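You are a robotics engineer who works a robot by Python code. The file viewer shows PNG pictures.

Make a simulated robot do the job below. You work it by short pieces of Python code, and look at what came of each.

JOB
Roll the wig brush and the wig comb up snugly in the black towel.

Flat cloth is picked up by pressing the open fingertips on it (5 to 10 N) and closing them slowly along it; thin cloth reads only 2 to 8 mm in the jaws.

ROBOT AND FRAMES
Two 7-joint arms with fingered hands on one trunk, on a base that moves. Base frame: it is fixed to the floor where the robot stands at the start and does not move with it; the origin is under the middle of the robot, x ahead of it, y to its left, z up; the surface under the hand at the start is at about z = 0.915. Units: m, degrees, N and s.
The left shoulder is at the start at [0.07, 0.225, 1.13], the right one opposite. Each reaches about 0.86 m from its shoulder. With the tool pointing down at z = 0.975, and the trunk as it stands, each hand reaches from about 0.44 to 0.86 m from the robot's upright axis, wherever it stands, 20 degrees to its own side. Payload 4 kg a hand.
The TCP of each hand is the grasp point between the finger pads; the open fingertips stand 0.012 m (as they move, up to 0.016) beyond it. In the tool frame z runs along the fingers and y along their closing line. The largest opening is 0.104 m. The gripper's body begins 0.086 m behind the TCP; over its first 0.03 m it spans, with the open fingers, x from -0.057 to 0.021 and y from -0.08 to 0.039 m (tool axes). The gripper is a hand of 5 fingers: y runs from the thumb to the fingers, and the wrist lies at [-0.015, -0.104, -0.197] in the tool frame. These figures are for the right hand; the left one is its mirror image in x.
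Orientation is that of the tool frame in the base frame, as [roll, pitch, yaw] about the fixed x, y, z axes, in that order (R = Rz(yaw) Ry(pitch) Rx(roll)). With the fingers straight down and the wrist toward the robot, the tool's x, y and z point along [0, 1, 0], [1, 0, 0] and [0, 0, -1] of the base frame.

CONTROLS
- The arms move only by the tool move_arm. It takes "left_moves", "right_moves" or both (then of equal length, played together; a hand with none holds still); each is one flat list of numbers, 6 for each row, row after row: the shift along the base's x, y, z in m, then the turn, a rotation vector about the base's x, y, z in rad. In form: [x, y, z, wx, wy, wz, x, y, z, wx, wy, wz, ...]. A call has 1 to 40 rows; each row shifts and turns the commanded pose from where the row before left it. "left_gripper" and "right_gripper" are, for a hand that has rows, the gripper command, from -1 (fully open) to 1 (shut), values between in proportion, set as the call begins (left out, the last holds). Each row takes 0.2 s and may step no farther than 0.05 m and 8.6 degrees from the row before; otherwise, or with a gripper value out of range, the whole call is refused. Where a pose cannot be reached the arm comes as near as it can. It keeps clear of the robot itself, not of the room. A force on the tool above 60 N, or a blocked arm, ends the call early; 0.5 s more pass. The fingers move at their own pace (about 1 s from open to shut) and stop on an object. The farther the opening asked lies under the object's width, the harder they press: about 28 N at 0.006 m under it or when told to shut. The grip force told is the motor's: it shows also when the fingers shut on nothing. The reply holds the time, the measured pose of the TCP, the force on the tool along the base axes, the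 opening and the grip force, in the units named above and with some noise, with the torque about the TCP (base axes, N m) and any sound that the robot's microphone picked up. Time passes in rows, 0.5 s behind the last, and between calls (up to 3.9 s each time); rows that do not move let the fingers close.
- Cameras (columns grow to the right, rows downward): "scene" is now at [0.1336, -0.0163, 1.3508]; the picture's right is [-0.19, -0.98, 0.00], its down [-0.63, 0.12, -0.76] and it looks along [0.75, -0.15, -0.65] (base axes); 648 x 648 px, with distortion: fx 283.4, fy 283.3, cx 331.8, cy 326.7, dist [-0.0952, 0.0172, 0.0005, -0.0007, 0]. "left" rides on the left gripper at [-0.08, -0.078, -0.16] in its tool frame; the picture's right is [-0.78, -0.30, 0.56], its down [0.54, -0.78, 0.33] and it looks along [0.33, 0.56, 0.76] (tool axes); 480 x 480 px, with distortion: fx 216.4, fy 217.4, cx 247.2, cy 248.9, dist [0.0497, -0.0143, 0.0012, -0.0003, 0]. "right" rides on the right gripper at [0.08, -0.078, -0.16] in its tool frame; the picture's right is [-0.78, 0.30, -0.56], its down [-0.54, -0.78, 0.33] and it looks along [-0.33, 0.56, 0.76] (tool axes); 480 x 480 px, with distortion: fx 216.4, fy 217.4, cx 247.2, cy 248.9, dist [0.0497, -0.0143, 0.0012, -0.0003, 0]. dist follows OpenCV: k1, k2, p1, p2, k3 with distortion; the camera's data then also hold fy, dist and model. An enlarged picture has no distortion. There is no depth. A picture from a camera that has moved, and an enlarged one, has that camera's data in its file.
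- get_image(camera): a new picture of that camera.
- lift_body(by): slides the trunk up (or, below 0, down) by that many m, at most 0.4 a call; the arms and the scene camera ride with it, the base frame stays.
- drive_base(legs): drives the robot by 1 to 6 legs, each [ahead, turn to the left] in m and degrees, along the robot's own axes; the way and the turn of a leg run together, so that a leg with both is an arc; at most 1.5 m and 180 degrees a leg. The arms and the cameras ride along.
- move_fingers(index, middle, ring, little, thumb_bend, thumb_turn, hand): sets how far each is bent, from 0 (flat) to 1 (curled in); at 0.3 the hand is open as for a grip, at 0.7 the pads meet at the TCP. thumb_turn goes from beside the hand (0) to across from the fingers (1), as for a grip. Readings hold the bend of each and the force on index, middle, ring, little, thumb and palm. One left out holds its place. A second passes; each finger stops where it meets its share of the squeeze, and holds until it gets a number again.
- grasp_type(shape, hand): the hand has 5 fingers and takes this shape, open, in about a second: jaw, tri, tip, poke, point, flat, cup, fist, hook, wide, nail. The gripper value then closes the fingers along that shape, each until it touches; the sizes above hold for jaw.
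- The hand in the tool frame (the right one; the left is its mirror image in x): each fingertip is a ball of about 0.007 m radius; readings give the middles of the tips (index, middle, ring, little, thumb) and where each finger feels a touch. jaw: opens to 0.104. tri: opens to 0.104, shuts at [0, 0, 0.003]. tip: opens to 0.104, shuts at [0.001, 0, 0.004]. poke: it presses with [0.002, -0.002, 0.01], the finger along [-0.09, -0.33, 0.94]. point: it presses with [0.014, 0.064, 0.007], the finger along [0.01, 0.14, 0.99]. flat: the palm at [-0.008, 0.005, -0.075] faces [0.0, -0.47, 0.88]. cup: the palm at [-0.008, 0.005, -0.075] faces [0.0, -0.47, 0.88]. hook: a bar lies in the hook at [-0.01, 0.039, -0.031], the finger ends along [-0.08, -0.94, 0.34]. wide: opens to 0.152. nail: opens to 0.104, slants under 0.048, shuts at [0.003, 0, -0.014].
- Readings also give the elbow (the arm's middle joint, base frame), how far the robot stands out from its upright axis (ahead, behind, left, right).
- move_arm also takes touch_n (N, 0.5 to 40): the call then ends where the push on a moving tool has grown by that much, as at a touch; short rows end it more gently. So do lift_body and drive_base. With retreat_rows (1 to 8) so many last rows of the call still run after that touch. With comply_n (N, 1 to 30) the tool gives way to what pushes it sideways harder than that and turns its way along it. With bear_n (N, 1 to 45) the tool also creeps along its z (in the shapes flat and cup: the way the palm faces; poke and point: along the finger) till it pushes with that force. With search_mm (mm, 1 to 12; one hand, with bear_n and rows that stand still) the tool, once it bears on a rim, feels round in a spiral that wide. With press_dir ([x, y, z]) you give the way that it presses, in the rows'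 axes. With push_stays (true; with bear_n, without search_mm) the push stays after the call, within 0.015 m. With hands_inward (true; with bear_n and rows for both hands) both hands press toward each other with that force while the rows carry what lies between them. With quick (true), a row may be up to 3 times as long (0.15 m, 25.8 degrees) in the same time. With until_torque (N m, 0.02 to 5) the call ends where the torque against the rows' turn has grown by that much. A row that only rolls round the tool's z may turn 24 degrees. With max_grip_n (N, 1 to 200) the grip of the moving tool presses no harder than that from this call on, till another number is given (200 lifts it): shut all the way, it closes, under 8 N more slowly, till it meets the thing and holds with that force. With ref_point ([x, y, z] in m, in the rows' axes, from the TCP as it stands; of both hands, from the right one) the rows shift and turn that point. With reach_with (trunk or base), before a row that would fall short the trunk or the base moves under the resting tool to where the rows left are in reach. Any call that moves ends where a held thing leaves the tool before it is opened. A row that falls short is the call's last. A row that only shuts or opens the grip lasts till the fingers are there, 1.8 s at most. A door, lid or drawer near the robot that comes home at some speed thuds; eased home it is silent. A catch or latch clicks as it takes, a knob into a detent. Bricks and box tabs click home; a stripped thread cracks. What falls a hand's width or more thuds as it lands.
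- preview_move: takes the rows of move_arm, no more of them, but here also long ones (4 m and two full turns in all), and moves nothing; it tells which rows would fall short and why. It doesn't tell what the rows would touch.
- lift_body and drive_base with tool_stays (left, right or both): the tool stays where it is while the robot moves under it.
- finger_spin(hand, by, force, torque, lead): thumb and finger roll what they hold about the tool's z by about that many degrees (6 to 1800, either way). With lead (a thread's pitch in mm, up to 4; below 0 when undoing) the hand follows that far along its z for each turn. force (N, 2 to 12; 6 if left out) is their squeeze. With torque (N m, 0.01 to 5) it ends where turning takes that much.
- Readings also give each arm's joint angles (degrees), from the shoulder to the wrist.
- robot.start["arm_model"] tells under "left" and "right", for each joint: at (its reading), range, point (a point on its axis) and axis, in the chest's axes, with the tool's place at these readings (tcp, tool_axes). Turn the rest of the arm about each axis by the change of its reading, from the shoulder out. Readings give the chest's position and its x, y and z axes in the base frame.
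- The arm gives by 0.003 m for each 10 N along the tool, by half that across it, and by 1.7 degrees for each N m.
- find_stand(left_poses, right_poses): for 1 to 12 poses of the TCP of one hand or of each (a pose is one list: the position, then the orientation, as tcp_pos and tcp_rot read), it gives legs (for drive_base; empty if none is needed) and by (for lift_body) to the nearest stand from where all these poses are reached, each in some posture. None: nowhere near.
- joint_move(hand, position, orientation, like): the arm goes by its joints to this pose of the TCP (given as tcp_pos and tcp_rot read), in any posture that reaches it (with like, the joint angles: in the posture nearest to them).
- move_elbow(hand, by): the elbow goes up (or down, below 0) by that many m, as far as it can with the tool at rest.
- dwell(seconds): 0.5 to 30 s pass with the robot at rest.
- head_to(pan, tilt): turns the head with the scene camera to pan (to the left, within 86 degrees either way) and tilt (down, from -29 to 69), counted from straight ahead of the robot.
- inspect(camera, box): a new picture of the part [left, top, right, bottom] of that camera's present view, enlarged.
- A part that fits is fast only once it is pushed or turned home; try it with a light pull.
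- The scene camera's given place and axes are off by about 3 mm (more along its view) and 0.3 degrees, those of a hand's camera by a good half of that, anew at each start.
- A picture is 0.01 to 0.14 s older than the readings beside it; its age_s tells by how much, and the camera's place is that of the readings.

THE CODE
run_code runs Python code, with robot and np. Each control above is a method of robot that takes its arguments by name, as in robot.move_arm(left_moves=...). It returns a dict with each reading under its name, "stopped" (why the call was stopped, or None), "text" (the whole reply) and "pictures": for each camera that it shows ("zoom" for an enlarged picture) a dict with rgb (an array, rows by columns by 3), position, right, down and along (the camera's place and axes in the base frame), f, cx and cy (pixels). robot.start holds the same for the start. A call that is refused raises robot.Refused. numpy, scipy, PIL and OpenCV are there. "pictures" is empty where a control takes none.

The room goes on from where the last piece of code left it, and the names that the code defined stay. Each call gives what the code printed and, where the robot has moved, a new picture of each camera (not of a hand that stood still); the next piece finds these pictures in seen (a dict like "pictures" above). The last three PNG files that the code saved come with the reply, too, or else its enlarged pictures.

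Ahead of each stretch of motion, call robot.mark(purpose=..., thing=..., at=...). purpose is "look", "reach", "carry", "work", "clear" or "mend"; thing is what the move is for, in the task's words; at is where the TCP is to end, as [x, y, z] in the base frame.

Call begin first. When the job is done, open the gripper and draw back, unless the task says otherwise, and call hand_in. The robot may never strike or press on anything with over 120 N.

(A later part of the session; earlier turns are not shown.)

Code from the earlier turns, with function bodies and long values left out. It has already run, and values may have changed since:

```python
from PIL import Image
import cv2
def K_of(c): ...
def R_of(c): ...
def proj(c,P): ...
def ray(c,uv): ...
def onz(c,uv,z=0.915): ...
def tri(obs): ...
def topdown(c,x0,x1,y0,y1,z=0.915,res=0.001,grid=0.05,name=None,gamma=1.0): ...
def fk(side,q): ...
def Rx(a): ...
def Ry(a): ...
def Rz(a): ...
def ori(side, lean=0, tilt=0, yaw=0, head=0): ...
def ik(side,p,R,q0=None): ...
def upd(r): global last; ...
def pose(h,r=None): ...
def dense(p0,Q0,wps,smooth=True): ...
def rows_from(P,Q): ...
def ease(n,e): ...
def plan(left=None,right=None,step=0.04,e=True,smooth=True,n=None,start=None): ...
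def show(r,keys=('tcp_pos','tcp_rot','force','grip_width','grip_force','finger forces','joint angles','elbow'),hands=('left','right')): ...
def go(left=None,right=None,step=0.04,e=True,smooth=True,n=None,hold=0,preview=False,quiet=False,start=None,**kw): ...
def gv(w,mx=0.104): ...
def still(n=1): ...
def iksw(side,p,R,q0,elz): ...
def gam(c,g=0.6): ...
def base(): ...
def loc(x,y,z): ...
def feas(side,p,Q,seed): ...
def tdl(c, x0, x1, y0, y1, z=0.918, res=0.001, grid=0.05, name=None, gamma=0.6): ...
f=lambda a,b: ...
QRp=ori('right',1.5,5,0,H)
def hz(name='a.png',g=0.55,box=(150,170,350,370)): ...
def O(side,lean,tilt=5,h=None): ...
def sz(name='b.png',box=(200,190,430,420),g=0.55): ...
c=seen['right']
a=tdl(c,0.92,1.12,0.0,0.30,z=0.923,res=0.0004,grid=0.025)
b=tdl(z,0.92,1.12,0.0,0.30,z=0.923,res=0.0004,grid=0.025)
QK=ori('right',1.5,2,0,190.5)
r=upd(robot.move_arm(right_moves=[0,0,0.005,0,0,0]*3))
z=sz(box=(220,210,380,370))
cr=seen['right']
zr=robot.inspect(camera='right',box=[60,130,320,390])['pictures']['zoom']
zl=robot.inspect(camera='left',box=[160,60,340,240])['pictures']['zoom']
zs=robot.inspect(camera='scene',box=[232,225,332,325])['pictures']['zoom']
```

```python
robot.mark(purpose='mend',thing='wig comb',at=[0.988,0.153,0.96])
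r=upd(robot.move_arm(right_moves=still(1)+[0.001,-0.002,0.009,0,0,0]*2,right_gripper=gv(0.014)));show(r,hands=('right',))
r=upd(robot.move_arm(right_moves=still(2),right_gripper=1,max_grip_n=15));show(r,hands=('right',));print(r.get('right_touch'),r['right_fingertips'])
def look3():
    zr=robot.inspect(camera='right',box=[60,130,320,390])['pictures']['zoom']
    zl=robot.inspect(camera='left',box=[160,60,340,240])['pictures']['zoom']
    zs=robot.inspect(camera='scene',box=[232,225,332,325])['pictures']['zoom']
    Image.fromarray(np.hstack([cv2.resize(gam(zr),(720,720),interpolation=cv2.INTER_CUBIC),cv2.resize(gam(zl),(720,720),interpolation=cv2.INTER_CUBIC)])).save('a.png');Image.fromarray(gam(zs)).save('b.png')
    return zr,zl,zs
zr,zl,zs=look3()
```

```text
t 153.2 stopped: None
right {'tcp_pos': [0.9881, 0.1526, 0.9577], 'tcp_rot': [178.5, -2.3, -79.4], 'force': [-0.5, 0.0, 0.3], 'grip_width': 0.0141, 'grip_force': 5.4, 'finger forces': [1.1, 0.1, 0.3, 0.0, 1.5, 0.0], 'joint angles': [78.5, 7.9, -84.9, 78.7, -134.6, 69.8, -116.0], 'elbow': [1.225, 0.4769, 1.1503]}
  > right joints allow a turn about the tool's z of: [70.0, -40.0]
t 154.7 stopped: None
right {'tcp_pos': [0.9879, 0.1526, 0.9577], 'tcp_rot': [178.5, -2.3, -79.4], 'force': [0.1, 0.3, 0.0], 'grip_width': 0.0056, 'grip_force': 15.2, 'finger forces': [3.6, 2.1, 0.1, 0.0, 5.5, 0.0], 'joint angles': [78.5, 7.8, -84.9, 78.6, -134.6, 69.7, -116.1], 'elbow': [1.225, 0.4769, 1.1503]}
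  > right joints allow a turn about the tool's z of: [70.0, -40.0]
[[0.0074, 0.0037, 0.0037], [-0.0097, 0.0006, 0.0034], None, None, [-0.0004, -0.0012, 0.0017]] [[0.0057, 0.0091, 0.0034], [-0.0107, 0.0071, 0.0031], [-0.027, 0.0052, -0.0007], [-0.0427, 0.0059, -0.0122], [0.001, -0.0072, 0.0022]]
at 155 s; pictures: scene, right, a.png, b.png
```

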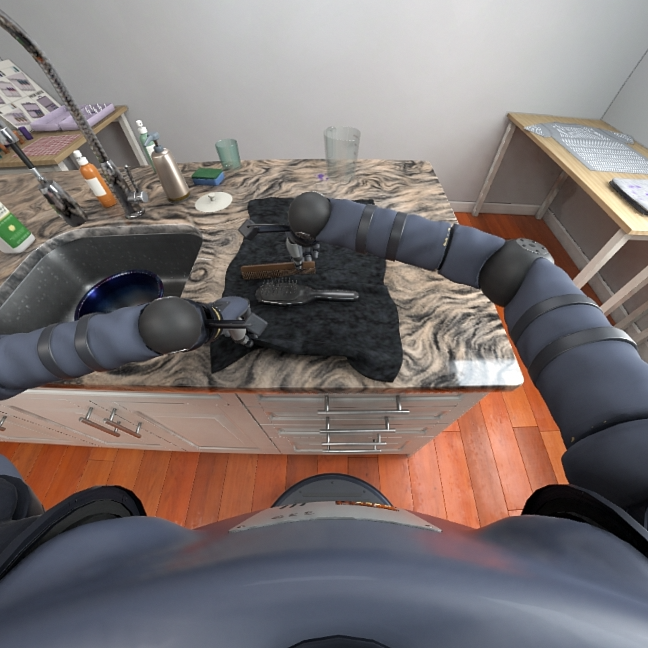

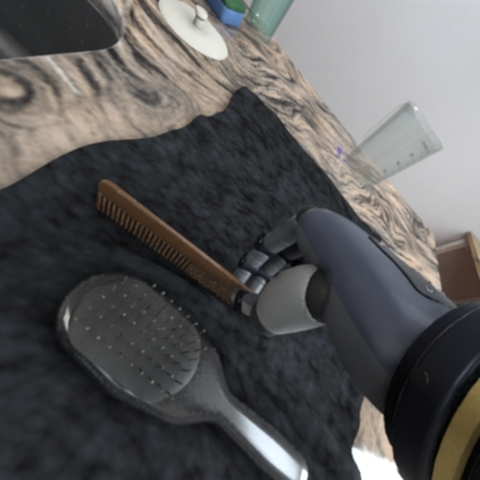

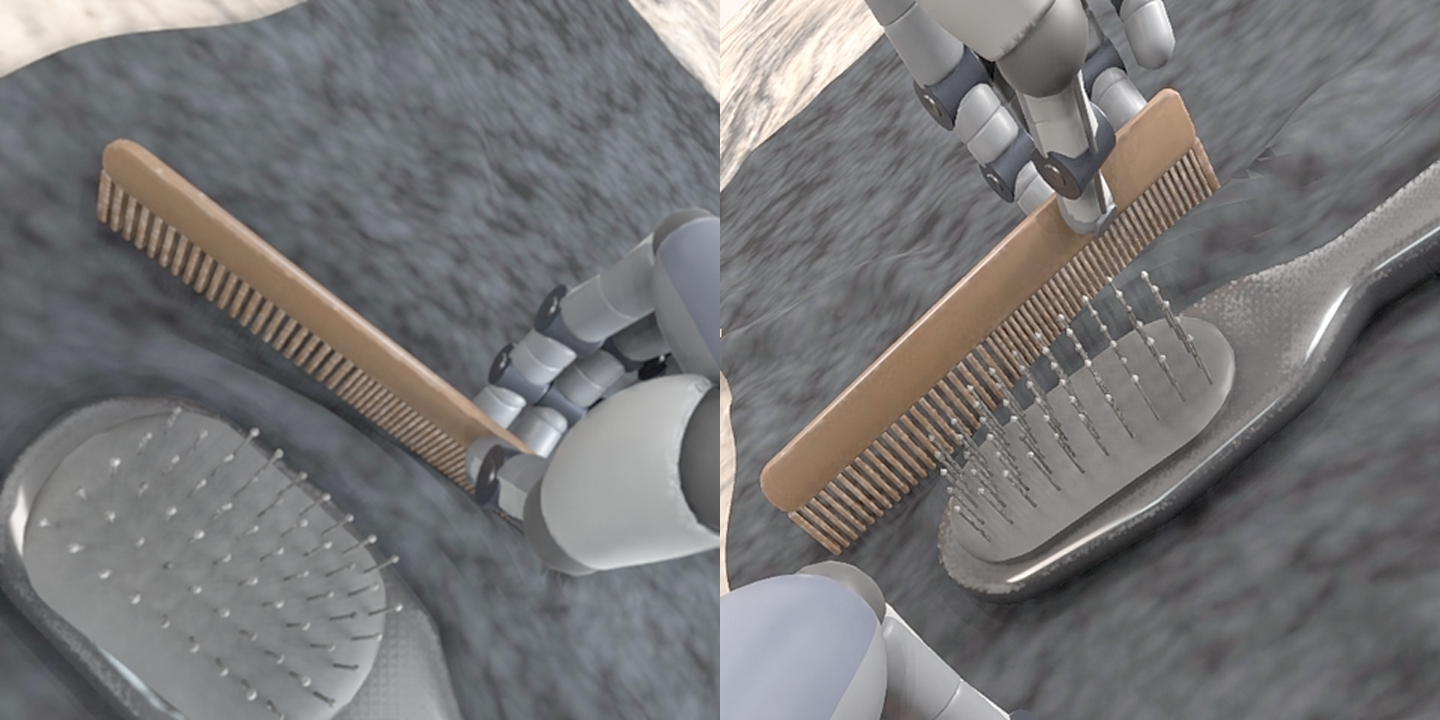

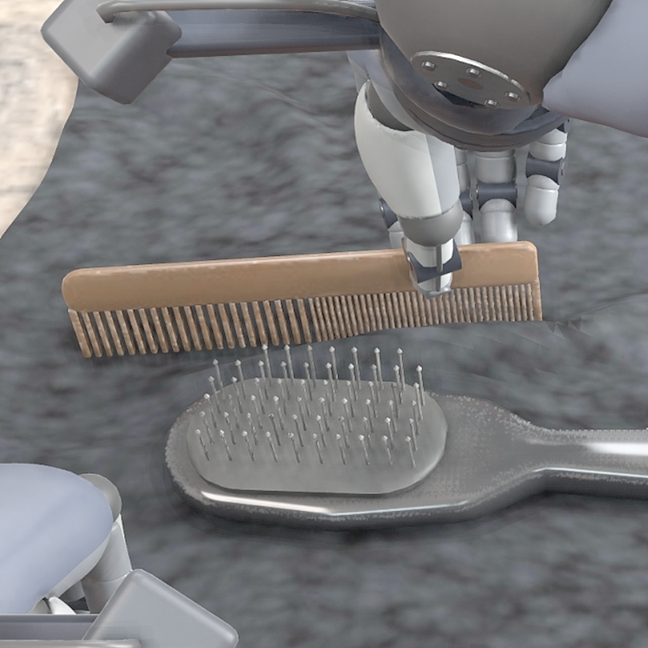

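```python
robot.mark(purpose='carry',thing='wig comb',at=[1.091,0.19,0.949])
Q1=ori('right',-28,2,0,178.5)
p,Q=pose('right')
r=go(right=[(p+[0,0.002,0.03],Q),((1.01,0.165,1.018),ori('right',-6,2,0,187)),((1.07,0.185,1.015),ori('right',-22,2,0,180)),((1.093,0.19,0.972),Q1)],step=0.025)
print(r.get('right_touch'))
zr,zl,zs=look3()
```

```text
t 157.3 stopped: None
right {'tcp_pos': [1.095, 0.191, 0.9736], 'tcp_rot': [-152.1, -1.4, -92.4], 'force': [-0.3, -0.6, 0.2], 'grip_width': 0.0035, 'grip_force': 14.9, 'finger forces': [6.6, 4.1, 0.3, 0.0, 10.9, 0.1], 'joint angles': [79.4, 10.3, -78.4, 82.7, -109.8, 93.7, -110.0], 'elbow': [1.2254, 0.4923, 1.154]}
  > right joints allow a turn about the tool's z of: [70.0, -50.0]
[[0.0063, 0.0041, 0.0027], [-0.0105, 0.0011, 0.0032], [-0.0267, -0.0018, -0.0011], None, [-0.0006, -0.0024, 0.0023]]
at 157 s; pictures: scene, right, a.png, b.png
```

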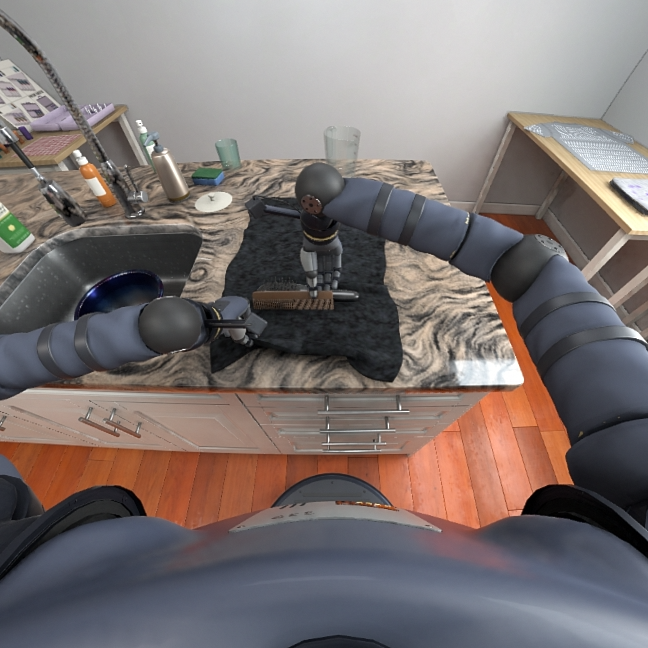

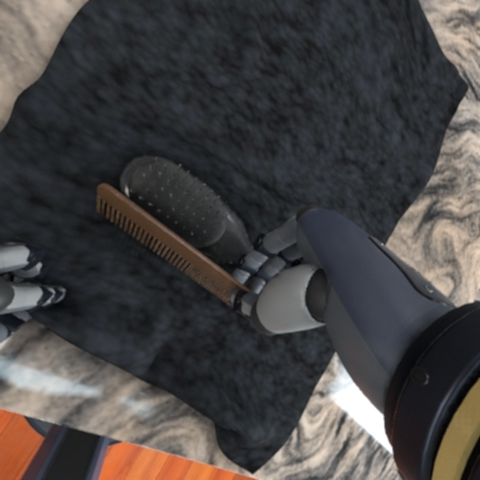

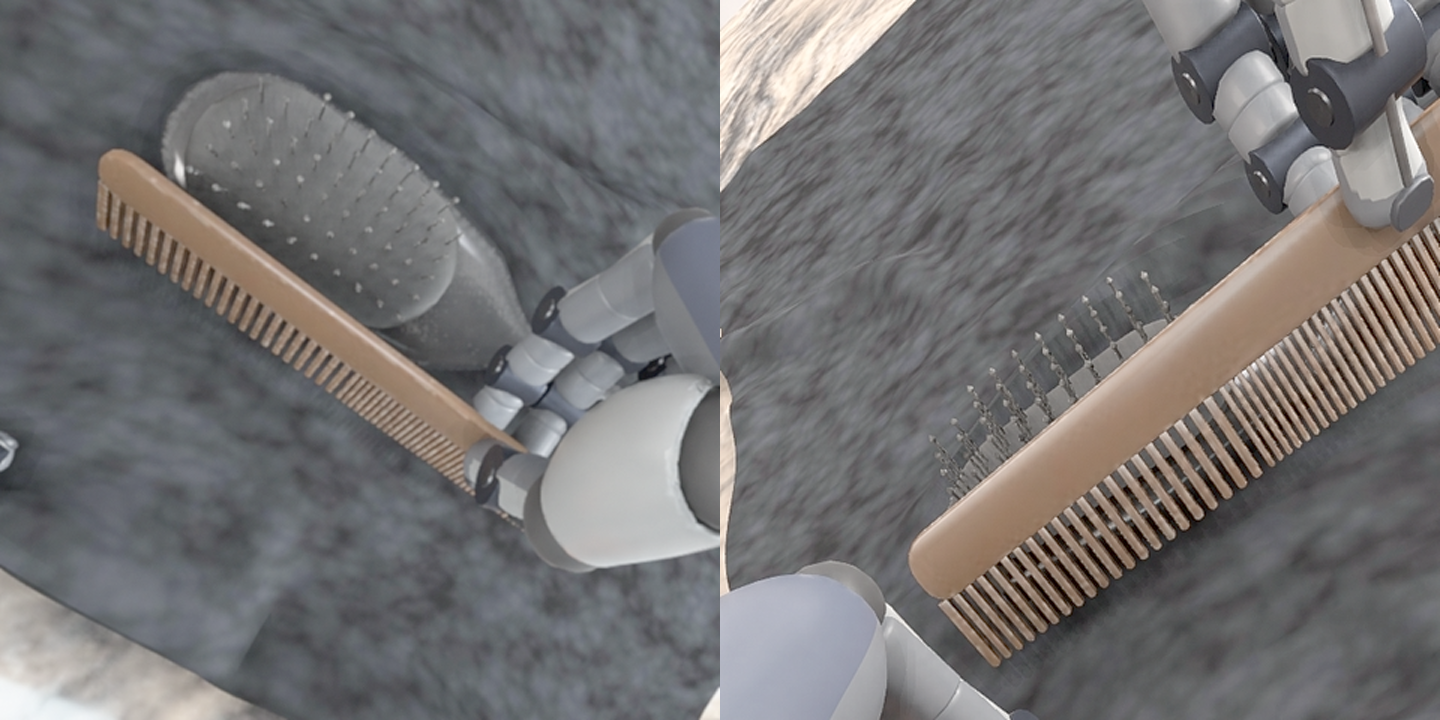

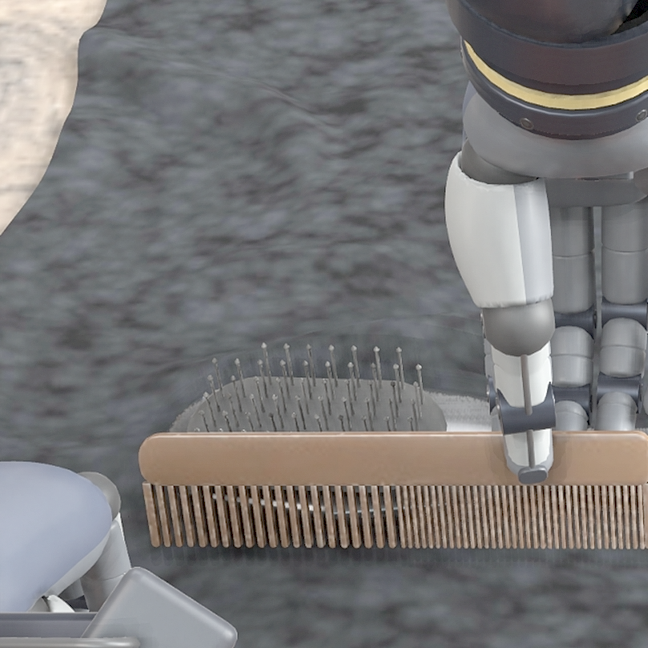

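```python
a=tri([(zs,(153,547)),(zr,(100/1.5,228/1.5)),(zl,((995-720)/1.5,664/1.5))]);print('bottom left',a)
b=tri([(zs,(146,486)),(zr,(100/1.5,180/1.5)),(zl,((941-720)/1.5,602/1.5))]);print('tooth root left',b)
c=tri([(zs,(402,548)),(zl,((1278-720)/1.5,462/1.5))]);print('bottom mid',c)
print('pin',tri([(zs,(264,346)),(zr,(327/1.5,96/1.5))]))
```

```text
bottom left (array([1.098, 0.061, 0.933]), [0.0008229438891631101, 0.0035140256657063443, 0.0029359082181028592])
tooth root left (array([1.086, 0.061, 0.951]), [0.0015228754760991307, 0.004509834422778378, 0.0030499695605690604])
bottom mid (array([1.114, 0.15 , 0.946]), [0.0013990028049624163, 0.0013990028049623668])
pin (array([1.031, 0.097, 0.961]), [0.002468817471207397, 0.0024688174712073512])
at 157 s; pictures: none, as the robot has not moved
```

```python
Q2=ori('right',-28,5.5,0,178.5)
r=go(right=[((1.092,0.191,0.958),Q2)],step=0.008,e=False,quiet=True)
r=go(right=[((1.090,0.191,0.947),Q2)],step=0.003,e=False,touch_n=1.5)
robot.mark(purpose='clear',thing='wig comb',at=[1.085,0.2,0.98])
r=upd(robot.move_arm(right_moves=still(1),right_gripper=gv(0.018)))
p,Q=pose('right')
r=go(right=[(p+[-0.006,0.004,0.022],Q),((1.13,0.24,0.995),O('right',-15))],step=0.025)
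zr,zl,zs=look3()
z=robot.inspect(camera='scene',box=[200,190,430,420])['pictures']['zoom'];tdl(z,0.92,1.32,-0.08,0.44,z=0.922,res=0.0006,name='td1.png');
```

```text
t 159.7 stopped: stopped in row 4 (right hand): the force on the tool changed by as much as was asked; the commanded pose now lies on the row's line, as far along as the tool got
right {'tcp_pos': [1.0899, 0.1917, 0.9523], 'tcp_rot': [-151.9, -5.1, -94.1], 'force': [-0.8, -0.5, 1.0], 'grip_width': 0.0035, 'grip_force': 15.2, 'finger forces': [6.7, 4.1, 0.9, 0.1, 11.9, 0.0], 'joint angles': [76.4, 12.3, -78.3, 83.2, -111.1, 89.0, -109.3], 'elbow': [1.2312, 0.5026, 1.14]}
  > right joints allow a turn about the tool's z of: [80.0, -50.0]
  > stopped in row 4 (right hand): the force on the tool changed by as much as was asked; the commanded pose now lies on the row's line, as far along as the tool got
t 162.7 stopped: None
right {'tcp_pos': [1.1289, 0.2419, 0.9946], 'tcp_rot': [-164.6, -4.6, -96.3], 'force': [-0.6, -0.1, -0.3], 'grip_width': 0.018, 'grip_force': 0.1, 'finger forces': [0.1, 0.1, 0.0, 0.1, 0.0, 0.0], 'joint angles': [79.6, 24.3, -78.7, 108.8, -118.3, 93.5, -94.6], 'elbow': [1.2492, 0.5672, 1.1612]}
  > right joints allow a turn about the tool's z of: [300.0, -60.0]
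at 163 s; pictures: scene, right, a.png, b.png, td1.png
```

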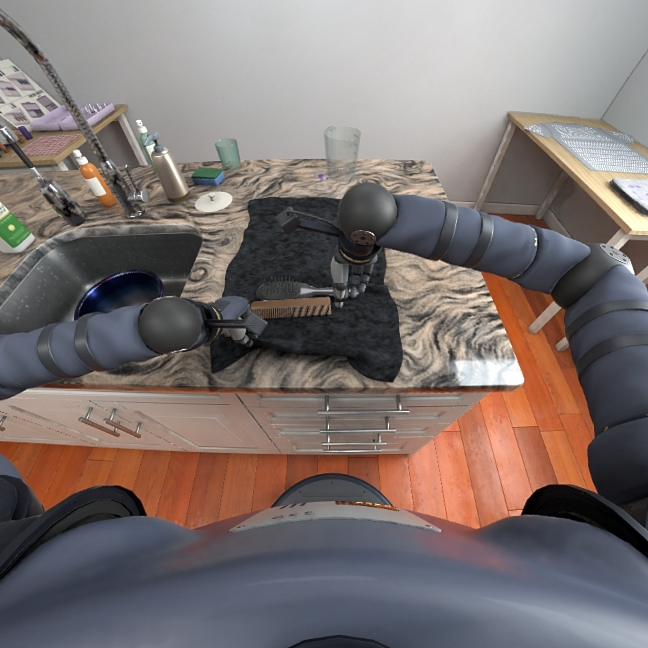

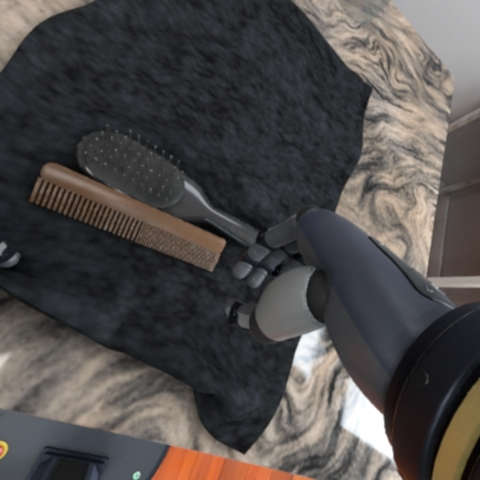

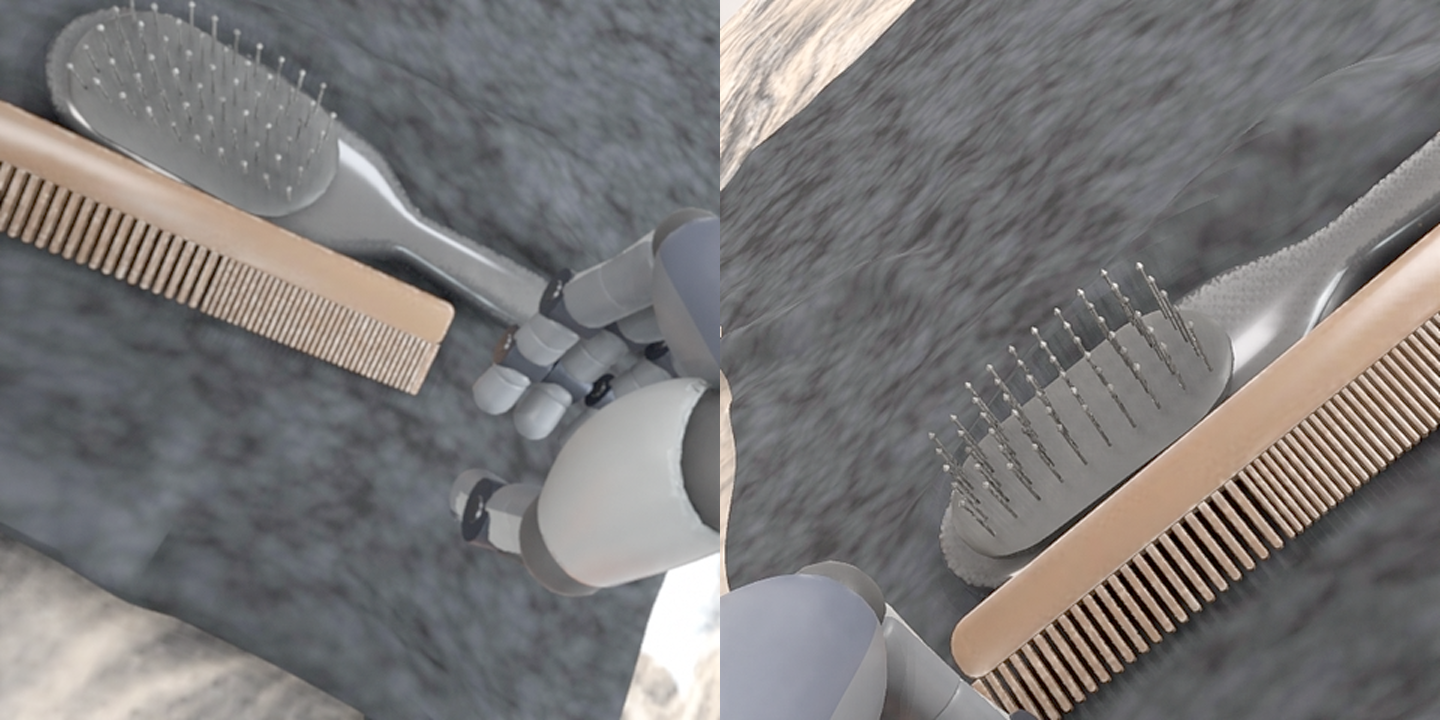

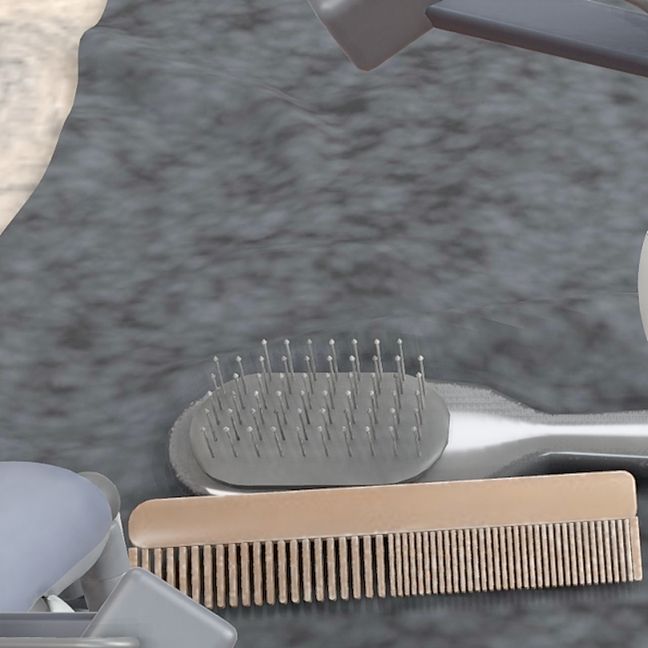

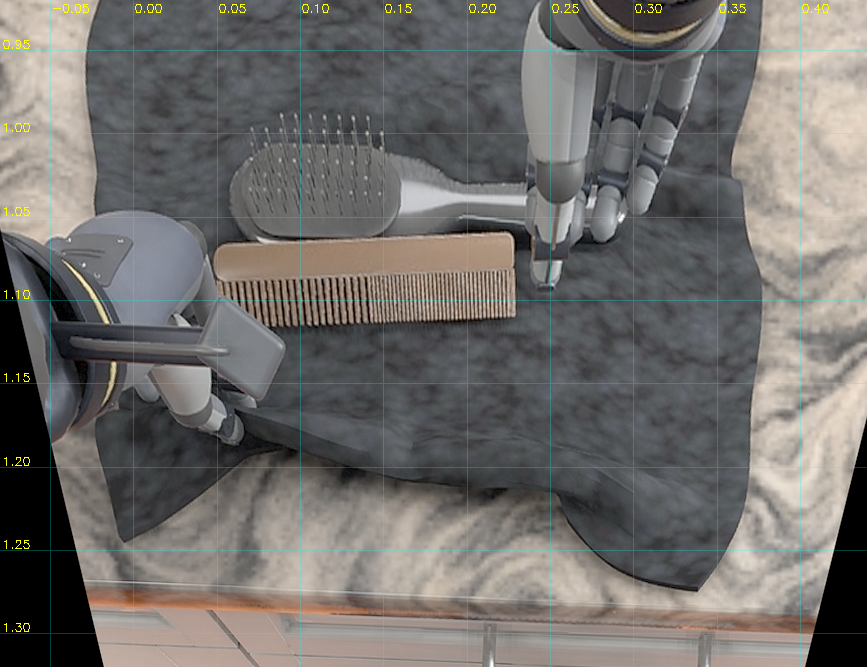

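```python
robot.mark(purpose='reach',thing='black towel',at=[1.207,0.288,0.929])
r=go(right=[((1.195,0.28,0.975),QRp),((1.209,0.288,0.936),QRp)],step=0.03,right_gripper=gv(0.05))
r=upd(robot.move_arm(right_moves=still(5),bear_n=7));show(r,hands=('right',))
c=robot.get_image(camera='right')['pictures']['right'];Image.fromarray(gam(c)).save('b.png')
fw=[-0.003,0.0003,0,0,0,0]*4+still(2)
r=upd(robot.move_arm(right_moves=fw,right_gripper=1,max_grip_n=7.5,bear_n=7));show(r,hands=('right',))
r=upd(robot.move_arm(right_moves=still(1),right_gripper=1,max_grip_n=20));show(r,hands=('right',))
hz(box=(100,80,440,420));
```

```text
t 164.5 stopped: None
right {'tcp_pos': [1.2077, 0.2867, 0.9344], 'tcp_rot': [178.7, -5.3, -94.9], 'force': [-0.5, 0.6, -0.4], 'grip_width': 0.0486, 'grip_force': 0.1, 'finger forces': [0.1, 0.0, 0.0, 0.0, 0.0, 0.0], 'joint angles': [71.8, 34.5, -92.8, 136.3, -148.4, 96.3, -76.5], 'elbow': [1.2863, 0.6175, 1.124]}
  > right joints allow a turn about the tool's z of: [280.0, -70.0]
t 165.6 stopped: None
right {'tcp_pos': [1.2075, 0.2866, 0.9298], 'tcp_rot': [178.6, -5.3, -94.9], 'force': [1.4, 1.0, 6.6], 'grip_width': 0.0497, 'grip_force': 0.0, 'finger forces': [0.0, 0.0, 0.0, 0.0, 0.1, 0.0], 'joint angles': [71.3, 34.6, -93.3, 135.7, -149.3, 95.7, -76.5], 'elbow': [1.288, 0.6179, 1.1216]}
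  > right joints allow a turn about the tool's z of: [280.0, -70.0]
t 167.3 stopped: None
right {'tcp_pos': [1.1965, 0.2873, 0.9301], 'tcp_rot': [178.6, -5.3, -94.9], 'force': [-0.7, -1.3, 4.7], 'grip_width': 0.0104, 'grip_force': 0.1, 'finger forces': [0.1, 0.0, 0.0, 0.1, 0.1, 0.0], 'joint angles': [71.8, 35.0, -92.9, 133.8, -148.6, 93.7, -77.9], 'elbow': [1.2882, 0.6193, 1.123]}
  > right joints allow a turn about the tool's z of: [280.0, -70.0]
t 168.3 stopped: None
right {'tcp_pos': [1.1966, 0.2873, 0.9302], 'tcp_rot': [178.4, -5.4, -94.9], 'force': [1.2, -0.4, 5.0], 'grip_width': 0.0002, 'grip_force': 19.6, 'finger forces': [0.1, 0.0, 0.0, 0.0, 0.0, 0.1], 'joint angles': [71.8, 34.9, -92.9, 133.8, -148.7, 93.7, -77.9], 'elbow': [1.2882, 0.6193, 1.123]}
  > right joints allow a turn about the tool's z of: [280.0, -70.0]
at 169 s; pictures: scene, right, b.png, a.png
```

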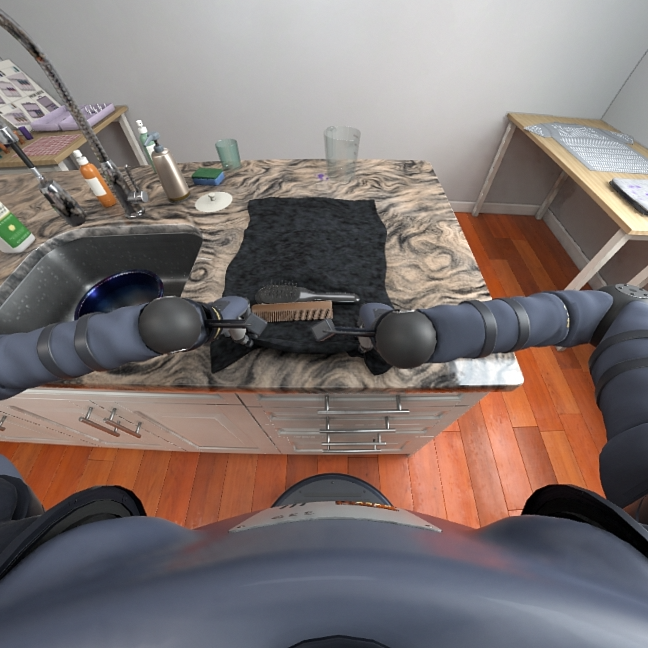

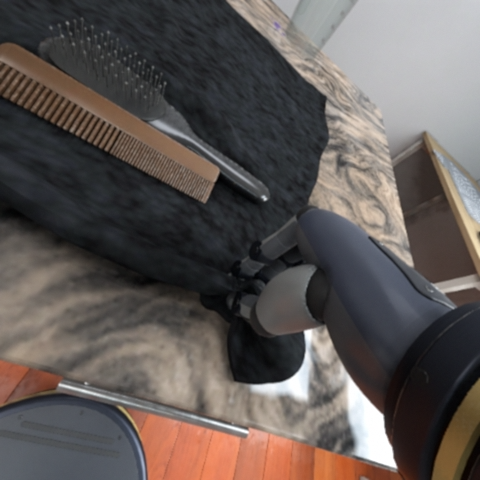

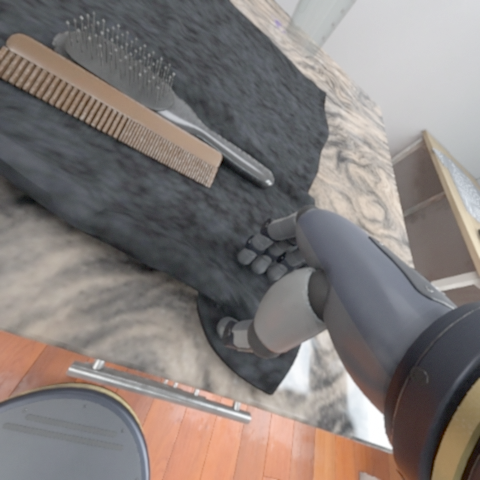

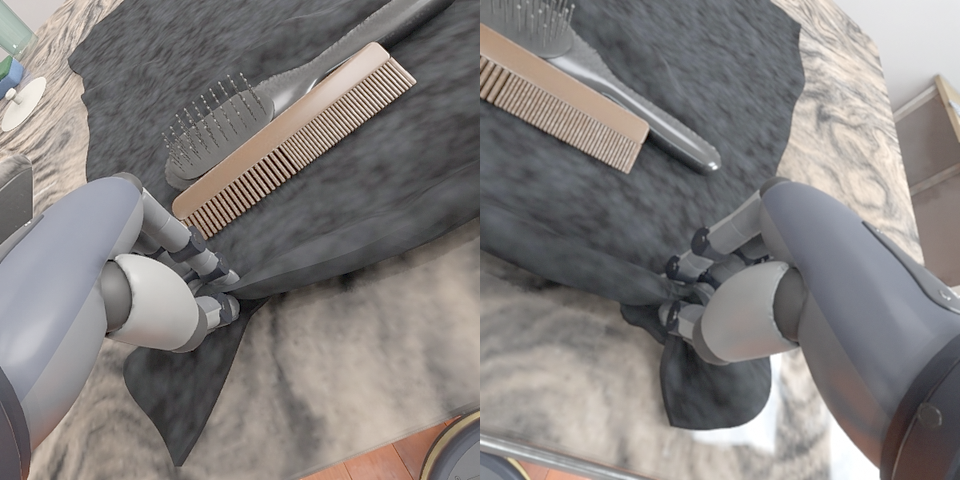

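```python
robot.mark(purpose='work',thing='black towel',at=[1.04,0.068,0.982])
r=go(left=[((1.16,0.061,0.957),O('left',-4)),((1.115,0.064,0.98),O('left',-16)),((1.048,0.068,0.985),O('left',-30))],
     right=[((1.178,0.287,0.958),O('right',-4)),((1.13,0.289,0.98),O('right',-16)),((1.058,0.292,0.982),O('right',-30))],step=0.02)
hz(box=(100,80,440,420));sz();
```

```text
t 171.1 stopped: None
left {'tcp_pos': [1.0473, 0.0689, 0.9847], 'tcp_rot': [-150.1, 4.6, -92.4], 'force': [-0.3, 0.2, -0.2], 'grip_width': 0.0001, 'grip_force': 19.4, 'finger forces': [0.0, 0.0, 0.1, 0.0, 0.1, 0.1], 'joint angles': [76.0, 36.1, -70.1, 85.8, 75.8, -92.2, 46.4], 'elbow': [1.2541, -0.1805, 1.1537]}
right {'tcp_pos': [1.0573, 0.2921, 0.9797], 'tcp_rot': [-149.8, -4.1, -97.2], 'force': [1.1, -0.1, -0.4], 'grip_width': 0.0002, 'grip_force': 19.7, 'finger forces': [0.1, 0.0, 0.0, 0.0, 0.1, 0.0], 'joint angles': [81.3, 23.5, -79.0, 81.8, -103.1, 89.3, -117.9], 'elbow': [1.247, 0.5625, 1.1694]}
  > left joints allow a turn about the tool's z of: [100.0, -100.0]
  > right joints allow a turn about the tool's z of: [80.0, -40.0]
at 173 s; pictures: scene, right, left, a.png, b.png
```

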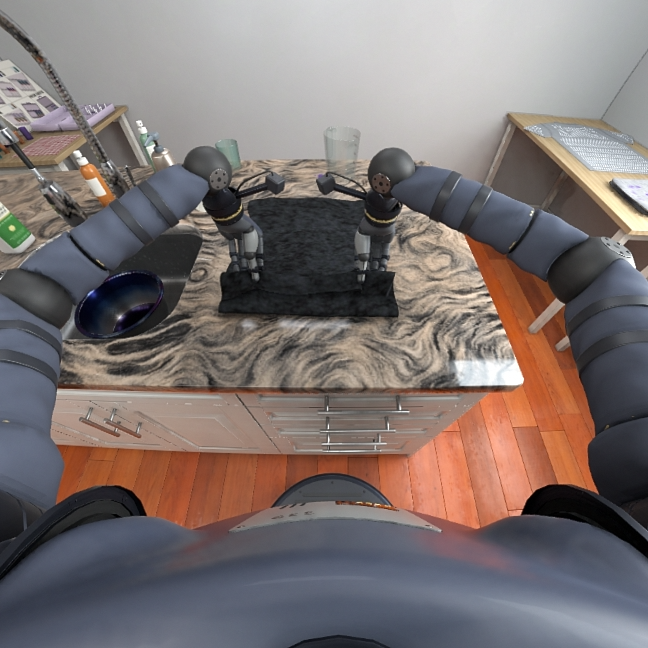

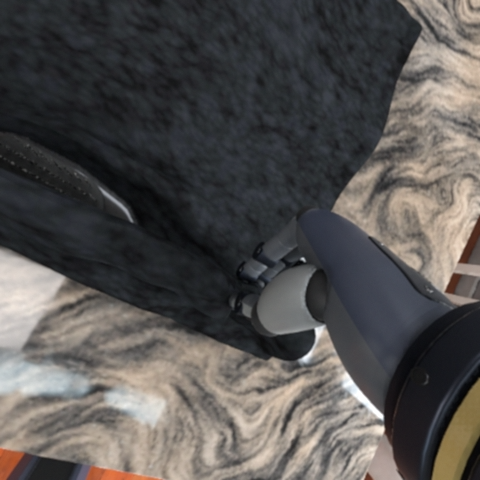

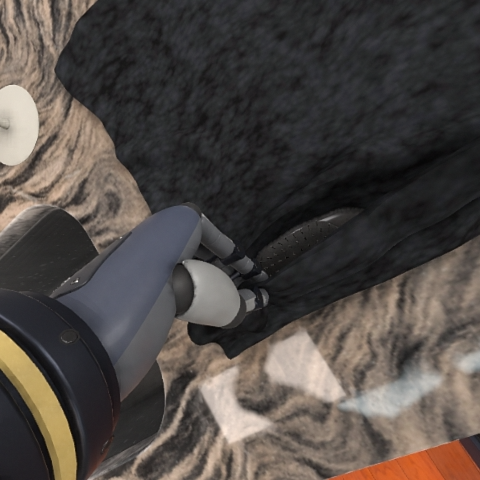

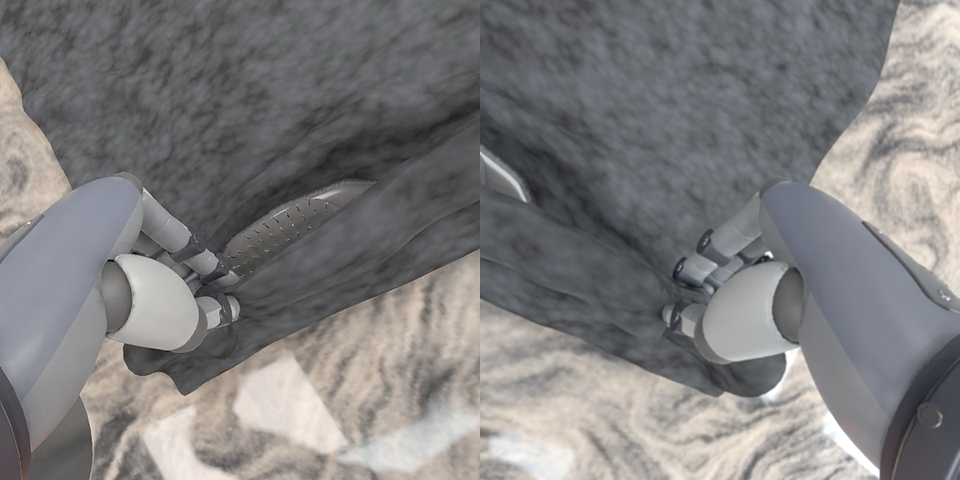

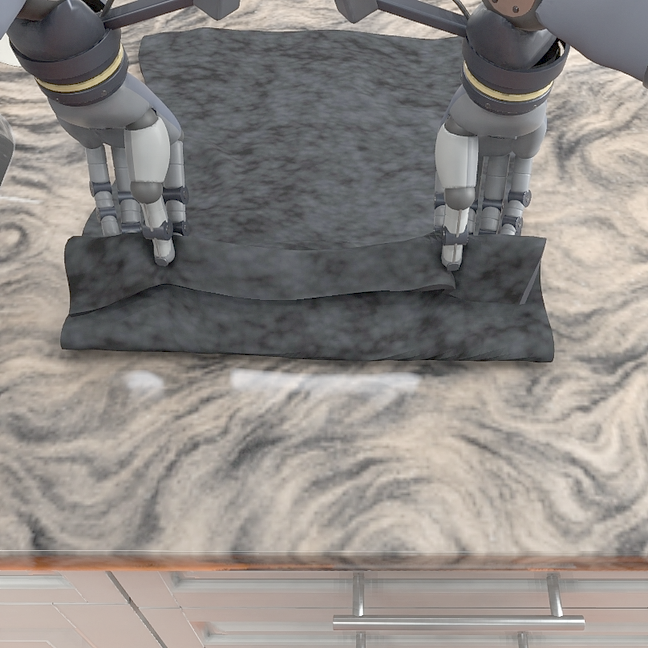

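```python
cl=seen['left'];cr=seen['right']
a=tdl(cl,0.92,1.16,-0.05,0.33,z=0.93,res=0.00055,grid=0.025);b=tdl(cr,0.92,1.16,0.02,0.40,z=0.93,res=0.00055,grid=0.025)
Image.fromarray(np.hstack([a,b])).save('td1.png')
robot.mark(purpose='work',thing='black towel',at=[0.992,0.072,0.945])
r=go(left=[((1.012,0.071,0.975),O('left',-32)),((0.990,0.073,0.945),O('left',-32))],
     right=[((1.022,0.294,0.968),O('right',-32)),((0.999,0.295,0.94),O('right',-32))],step=0.015)
hz(box=(100,80,440,420));z=sz();
```

```text
t 174.4 stopped: None
left {'tcp_pos': [0.9901, 0.0728, 0.9455], 'tcp_rot': [-148.1, 4.4, -92.7], 'force': [-0.3, 1.3, 4.3], 'grip_width': 0.0001, 'grip_force': 20.3, 'finger forces': [0.0, 0.0, 0.0, 0.0, 0.0, 0.1], 'joint angles': [75.6, 26.4, -71.3, 64.3, 73.8, -88.4, 34.7], 'elbow': [1.231, -0.1293, 1.1474]}
right {'tcp_pos': [1.0004, 0.2937, 0.9397], 'tcp_rot': [-148.0, -4.2, -97.7], 'force': [-0.2, -4.0, 1.1], 'grip_width': 0.0002, 'grip_force': 19.6, 'finger forces': [0.0, 0.0, 0.1, 0.0, 0.1, 0.0], 'joint angles': [79.6, 15.2, -80.4, 59.9, -103.1, 84.4, -130.5], 'elbow': [1.2334, 0.5184, 1.158]}
  > left joints allow a turn about the tool's z of: [70.0, -70.0]
  > right joints allow a turn about the tool's z of: [50.0, -30.0]
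at 175 s; pictures: scene, right, left, td1.png, a.png, b.png
```

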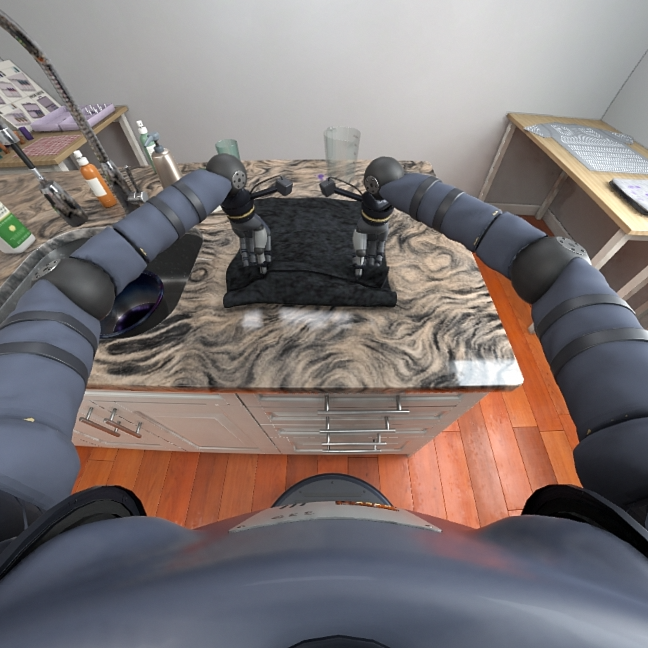

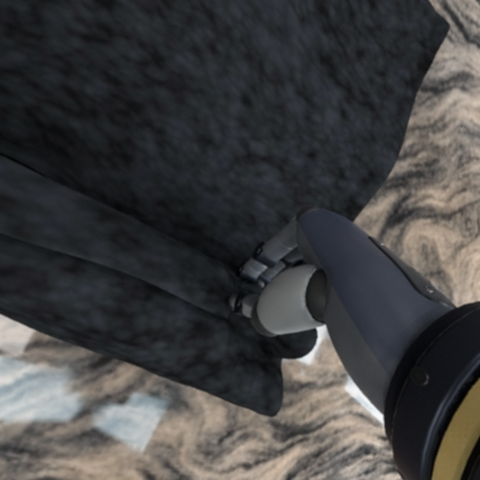

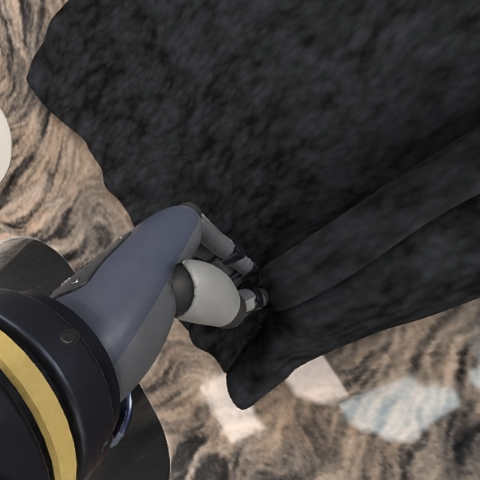

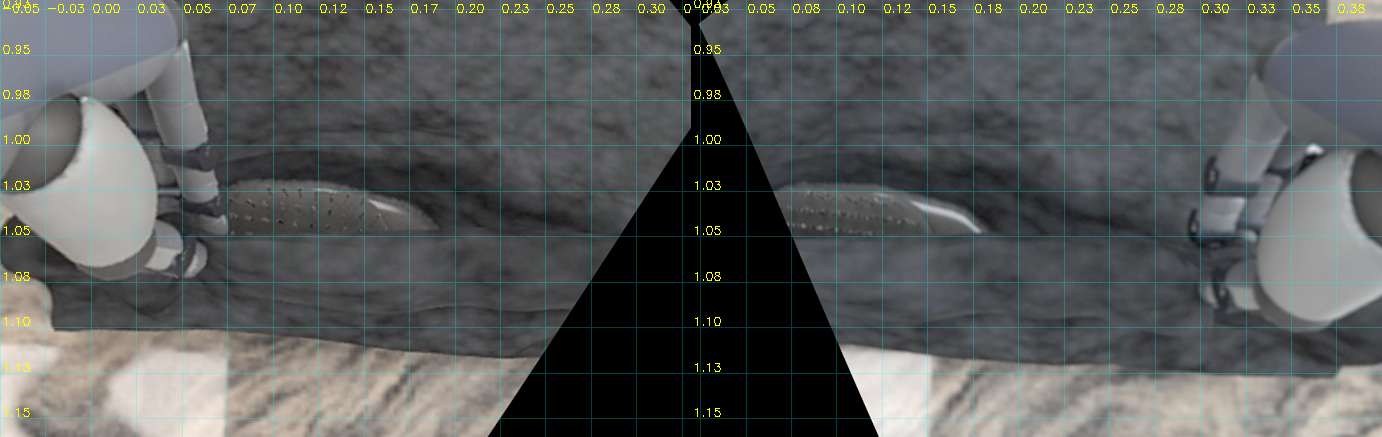

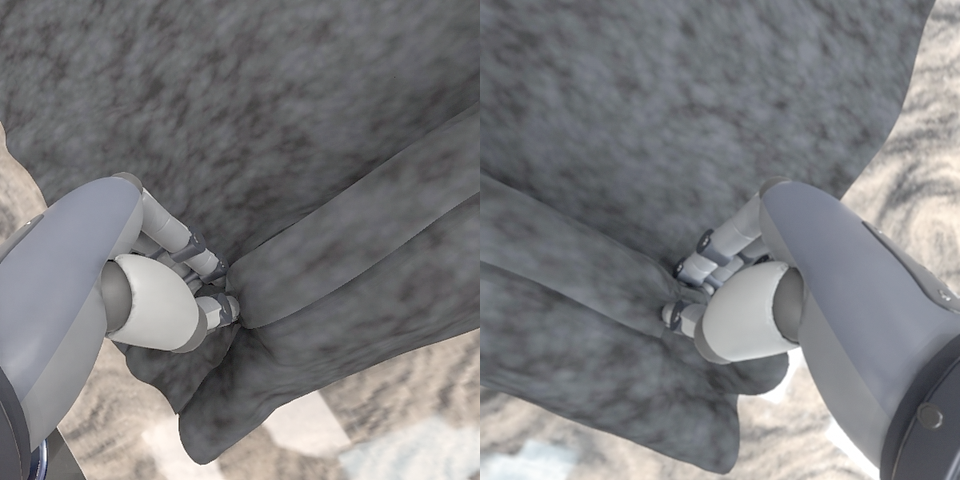

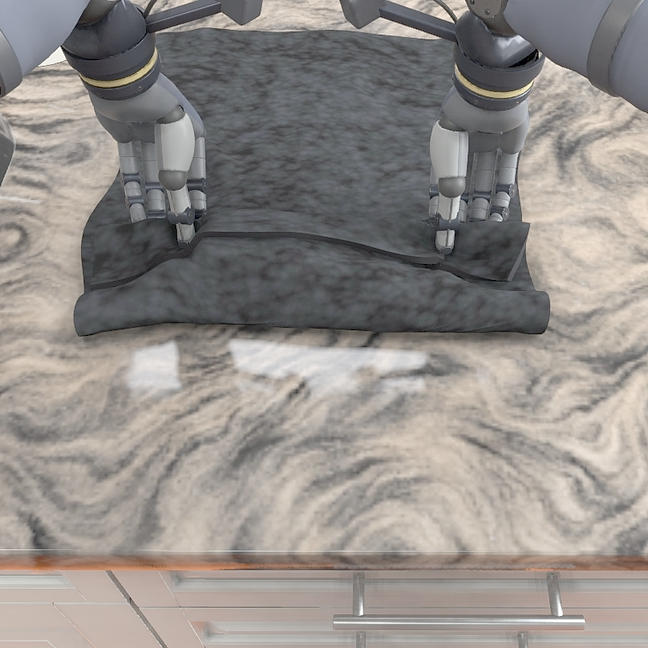

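```python
from scipy.ndimage import gaussian_filter, median_filter
def gray(c):
    g=cv2.cvtColor(np.ascontiguousarray(c['rgb']),cv2.COLOR_RGB2GRAY).astype(np.float32);return np.log(g+8)
def warp(c,g,X,Y,z,off=(0,0,0)):
    u=proj(c,np.stack([X.ravel()+off[0],Y.ravel()+off[1],np.full(X.size,z+off[2])],1)).astype(np.float32)
    u0=u[:,0].reshape(X.shape);u1=u[:,1].reshape(X.shape)
    m=(u0>1)&(u1>1)&(u0<g.shape[1]-2)&(u1<g.shape[0]-2)
    return cv2.remap(g,u0,u1,cv2.INTER_LINEAR),m
def norm(a,s):
    a=cv2.GaussianBlur(a,(0,0),1.0);a=a-cv2.GaussianBlur(a,(0,0),s);return a
def ncc(a,b,s):
    G=lambda x:cv2.GaussianBlur(x,(0,0),s)
    return G(a*b)/np.sqrt(G(a*a)*G(b*b)+1e-9)
def offset(ref,c,box,z=0.919,res=0.001,rng=12):
    X,Y=np.meshgrid(np.arange(box[0],box[1],res),np.arange(box[2],box[3],res),indexing='ij')
    a,ma=warp(ref,gray(ref),X,Y,z);b,mb=warp(c,gray(c),X,Y,z);a=norm(a,5)*ma;b=norm(b,5)*mb
    a=np.clip(a,-.15,.15);b=np.clip(b,-.15,.15)
    R=cv2.matchTemplate(b,a[rng:-rng,rng:-rng],cv2.TM_CCOEFF_NORMED);i,j=np.unravel_index(R.argmax(),R.shape)
    return np.array([(i-rng)*res,(j-rng)*res,0]),R.max()
def hmap(cams,offs,box,zs=np.arange(0.913,1.01,0.002),res=0.001,s=6,pairs=None):
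    X,Y=np.meshgrid(np.arange(box[0],box[1],res),np.arange(box[2],box[3],res),indexing='ij')
    G=[gray(c) for c in cams];V=[]
    pairs=pairs or [(i,j) for i in range(len(cams)) for j in range(i+1,len(cams))]
    for z in zs:
        W=[warp(c,g,X,Y,z,o) for c,g,o in zip(cams,G,offs)];N=[np.clip(norm(w[0],5),-.15,.15) for w in W]
        sc=np.stack([np.where(W[i][1]&W[j][1],ncc(N[i],N[j],s),0) for i,j in pairs])
        V.append(np.maximum(sc,0).__pow__(3).sum(0)**(1/3))
    V=np.array(V);return X,Y,zs[V.argmax(0)],V.max(0),V,zs
def hshow(res_,name='h.png',thr=0.55,sc=2,zmax=1.0):
    X,Y,Z,C=res_[:4]
    im=cv2.applyColorMap(np.clip((Z-0.913)/(zmax-0.913)*255,0,255).astype(np.uint8),cv2.COLORMAP_TURBO)[...,::-1].copy();im[C<thr]=40
    im=cv2.resize(im,None,fx=sc,fy=sc,interpolation=cv2.INTER_NEAREST);k=sc/(X[1,0]-X[0,0])
    for x in np.arange(np.ceil(X.min()/.025)*.025,X.max(),.025):
        r_=int((x-X.min())*k);cv2.line(im,(0,r_),(im.shape[1],r_),(130,130,130),1);cv2.putText(im,'%.3f'%x,(2,r_-2),0,0.4,(255,255,255),1)
    for y in np.arange(np.ceil(Y.min()/.05)*.05,Y.max(),.05):
        q=int((y-Y.min())*k);cv2.line(im,(q,0),(q,im.shape[0]),(130,130,130),1);cv2.putText(im,'%.2f'%y,(q+1,12),0,0.4,(255,255,255),1)
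    bar=cv2.applyColorMap(np.linspace(255,0,im.shape[0]).astype(np.uint8)[:,None].repeat(50,1),cv2.COLORMAP_TURBO)[...,::-1].copy()
    for zz in np.arange(0.92,zmax,0.01): cv2.putText(bar,'%.2f'%zz,(5,int((zmax-zz)/(zmax-0.913)*im.shape[0])+4),0,0.4,(0,0,0),1)
    Image.fromarray(np.hstack([im,bar])).save(name)
def prof(res_,ys,thr=0.55,st=8):
    X,Y,Z,C=res_[:4]
    print('   x  ',' '.join('%4d'%round(x*1000) for x in X[::st,0]))
    for y in ys:
        j=np.abs(Y[0]-y).argmin();print('%.3f '%y,' '.join(('%4d'%round((z-0.915)*1000)) if c>thr else '   .' for z,c in zip(Z[::st,j],C[::st,j])))
def fresh(cam,box=None):
    return robot.inspect(camera=cam,box=list(box))['pictures']['zoom'] if box else robot.get_image(camera=cam)['pictures'][cam]
cl=fresh('left',(120,0,480,360));cr=fresh('right',(0,60,400,460));cl0=fresh('left');cr0=fresh('right')
ol=offset(z,cl0,(0.82,0.96,0.08,0.22));orr=offset(z,cr0,(0.82,0.96,0.12,0.28));print(ol,orr)
hm=hmap([z,cl0,cr0],[(0,0,0),ol[0],orr[0]],(0.92,1.13,-0.05,0.42));hshow(hm);prof(hm,[0.02,0.1,0.125,0.15,0.175,0.2,0.225,0.25,0.275,0.35])
```

```text
(array([0.005, 0.004, 0.   ]), np.float32(0.8330671)) (array([ 0.004, -0.005,  0.   ]), np.float32(0.853669))
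   x    920  928  936  944  952  960  968  976  984  992 1000 1008 1016 1024 1032 1040 1048 1056 1064 1072 1080 1088 1096 1104 1112 1120 1128
0.020    -2    .    .    .    .    .    .    .    .    .    .   58   18   18   18    .    .    .   42    8    8   -2   -2   -2   -2   -2   -2
0.100     4    4   62   58   64    6    8   10   10   12    .    .    .   48   48    .    .    .    .    6    .   -2   -2   -2   -2   -2   -2
0.125     4    4    6    4   30    .    .   46   28   64   38   52   52   50   48   72   74    .   88   42    .   -2   -2   24   24    .   -2
0.150     4    4    6    6    8    6   10   14   14   14    .   52   52   48   48   48   74   44   44    .    .    .   -2   -2   -2    .   22
0.175     4    4    4    4    4    4   12   12    8   46    4   74   72   72   46   46    .   44   42    4    8    .   14   22   -2   -2   -2
0.200     4    4    4    4    0    6    6    8    6   44   44   44   44   44   44   44   46    .    .    .   12    .    0    0    2    2    2
0.225     4    4    4   -2    0   24    .    .   16   40   42   40   40   38   68    .    .   44    2    .    .    .    .   48    .    .    .
0.250     4    4    4    4    0    0   40    .   48    .    8   34   34   18    .    .    .   64   64   90   90   14   12    0   34   52   52
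0.275     6    6    6    6   -2   -2    .   42   42    .    .   28   28    .    .    .    .   34   34    .   28   14   14    .    .    .   -2
0.350     .    .    .    .   46    .    .    .    .    .    .   54   40   40    .    .    .    .   22   90    .   16   16   16    8    .    2
at 175 s; pictures: h.png
```

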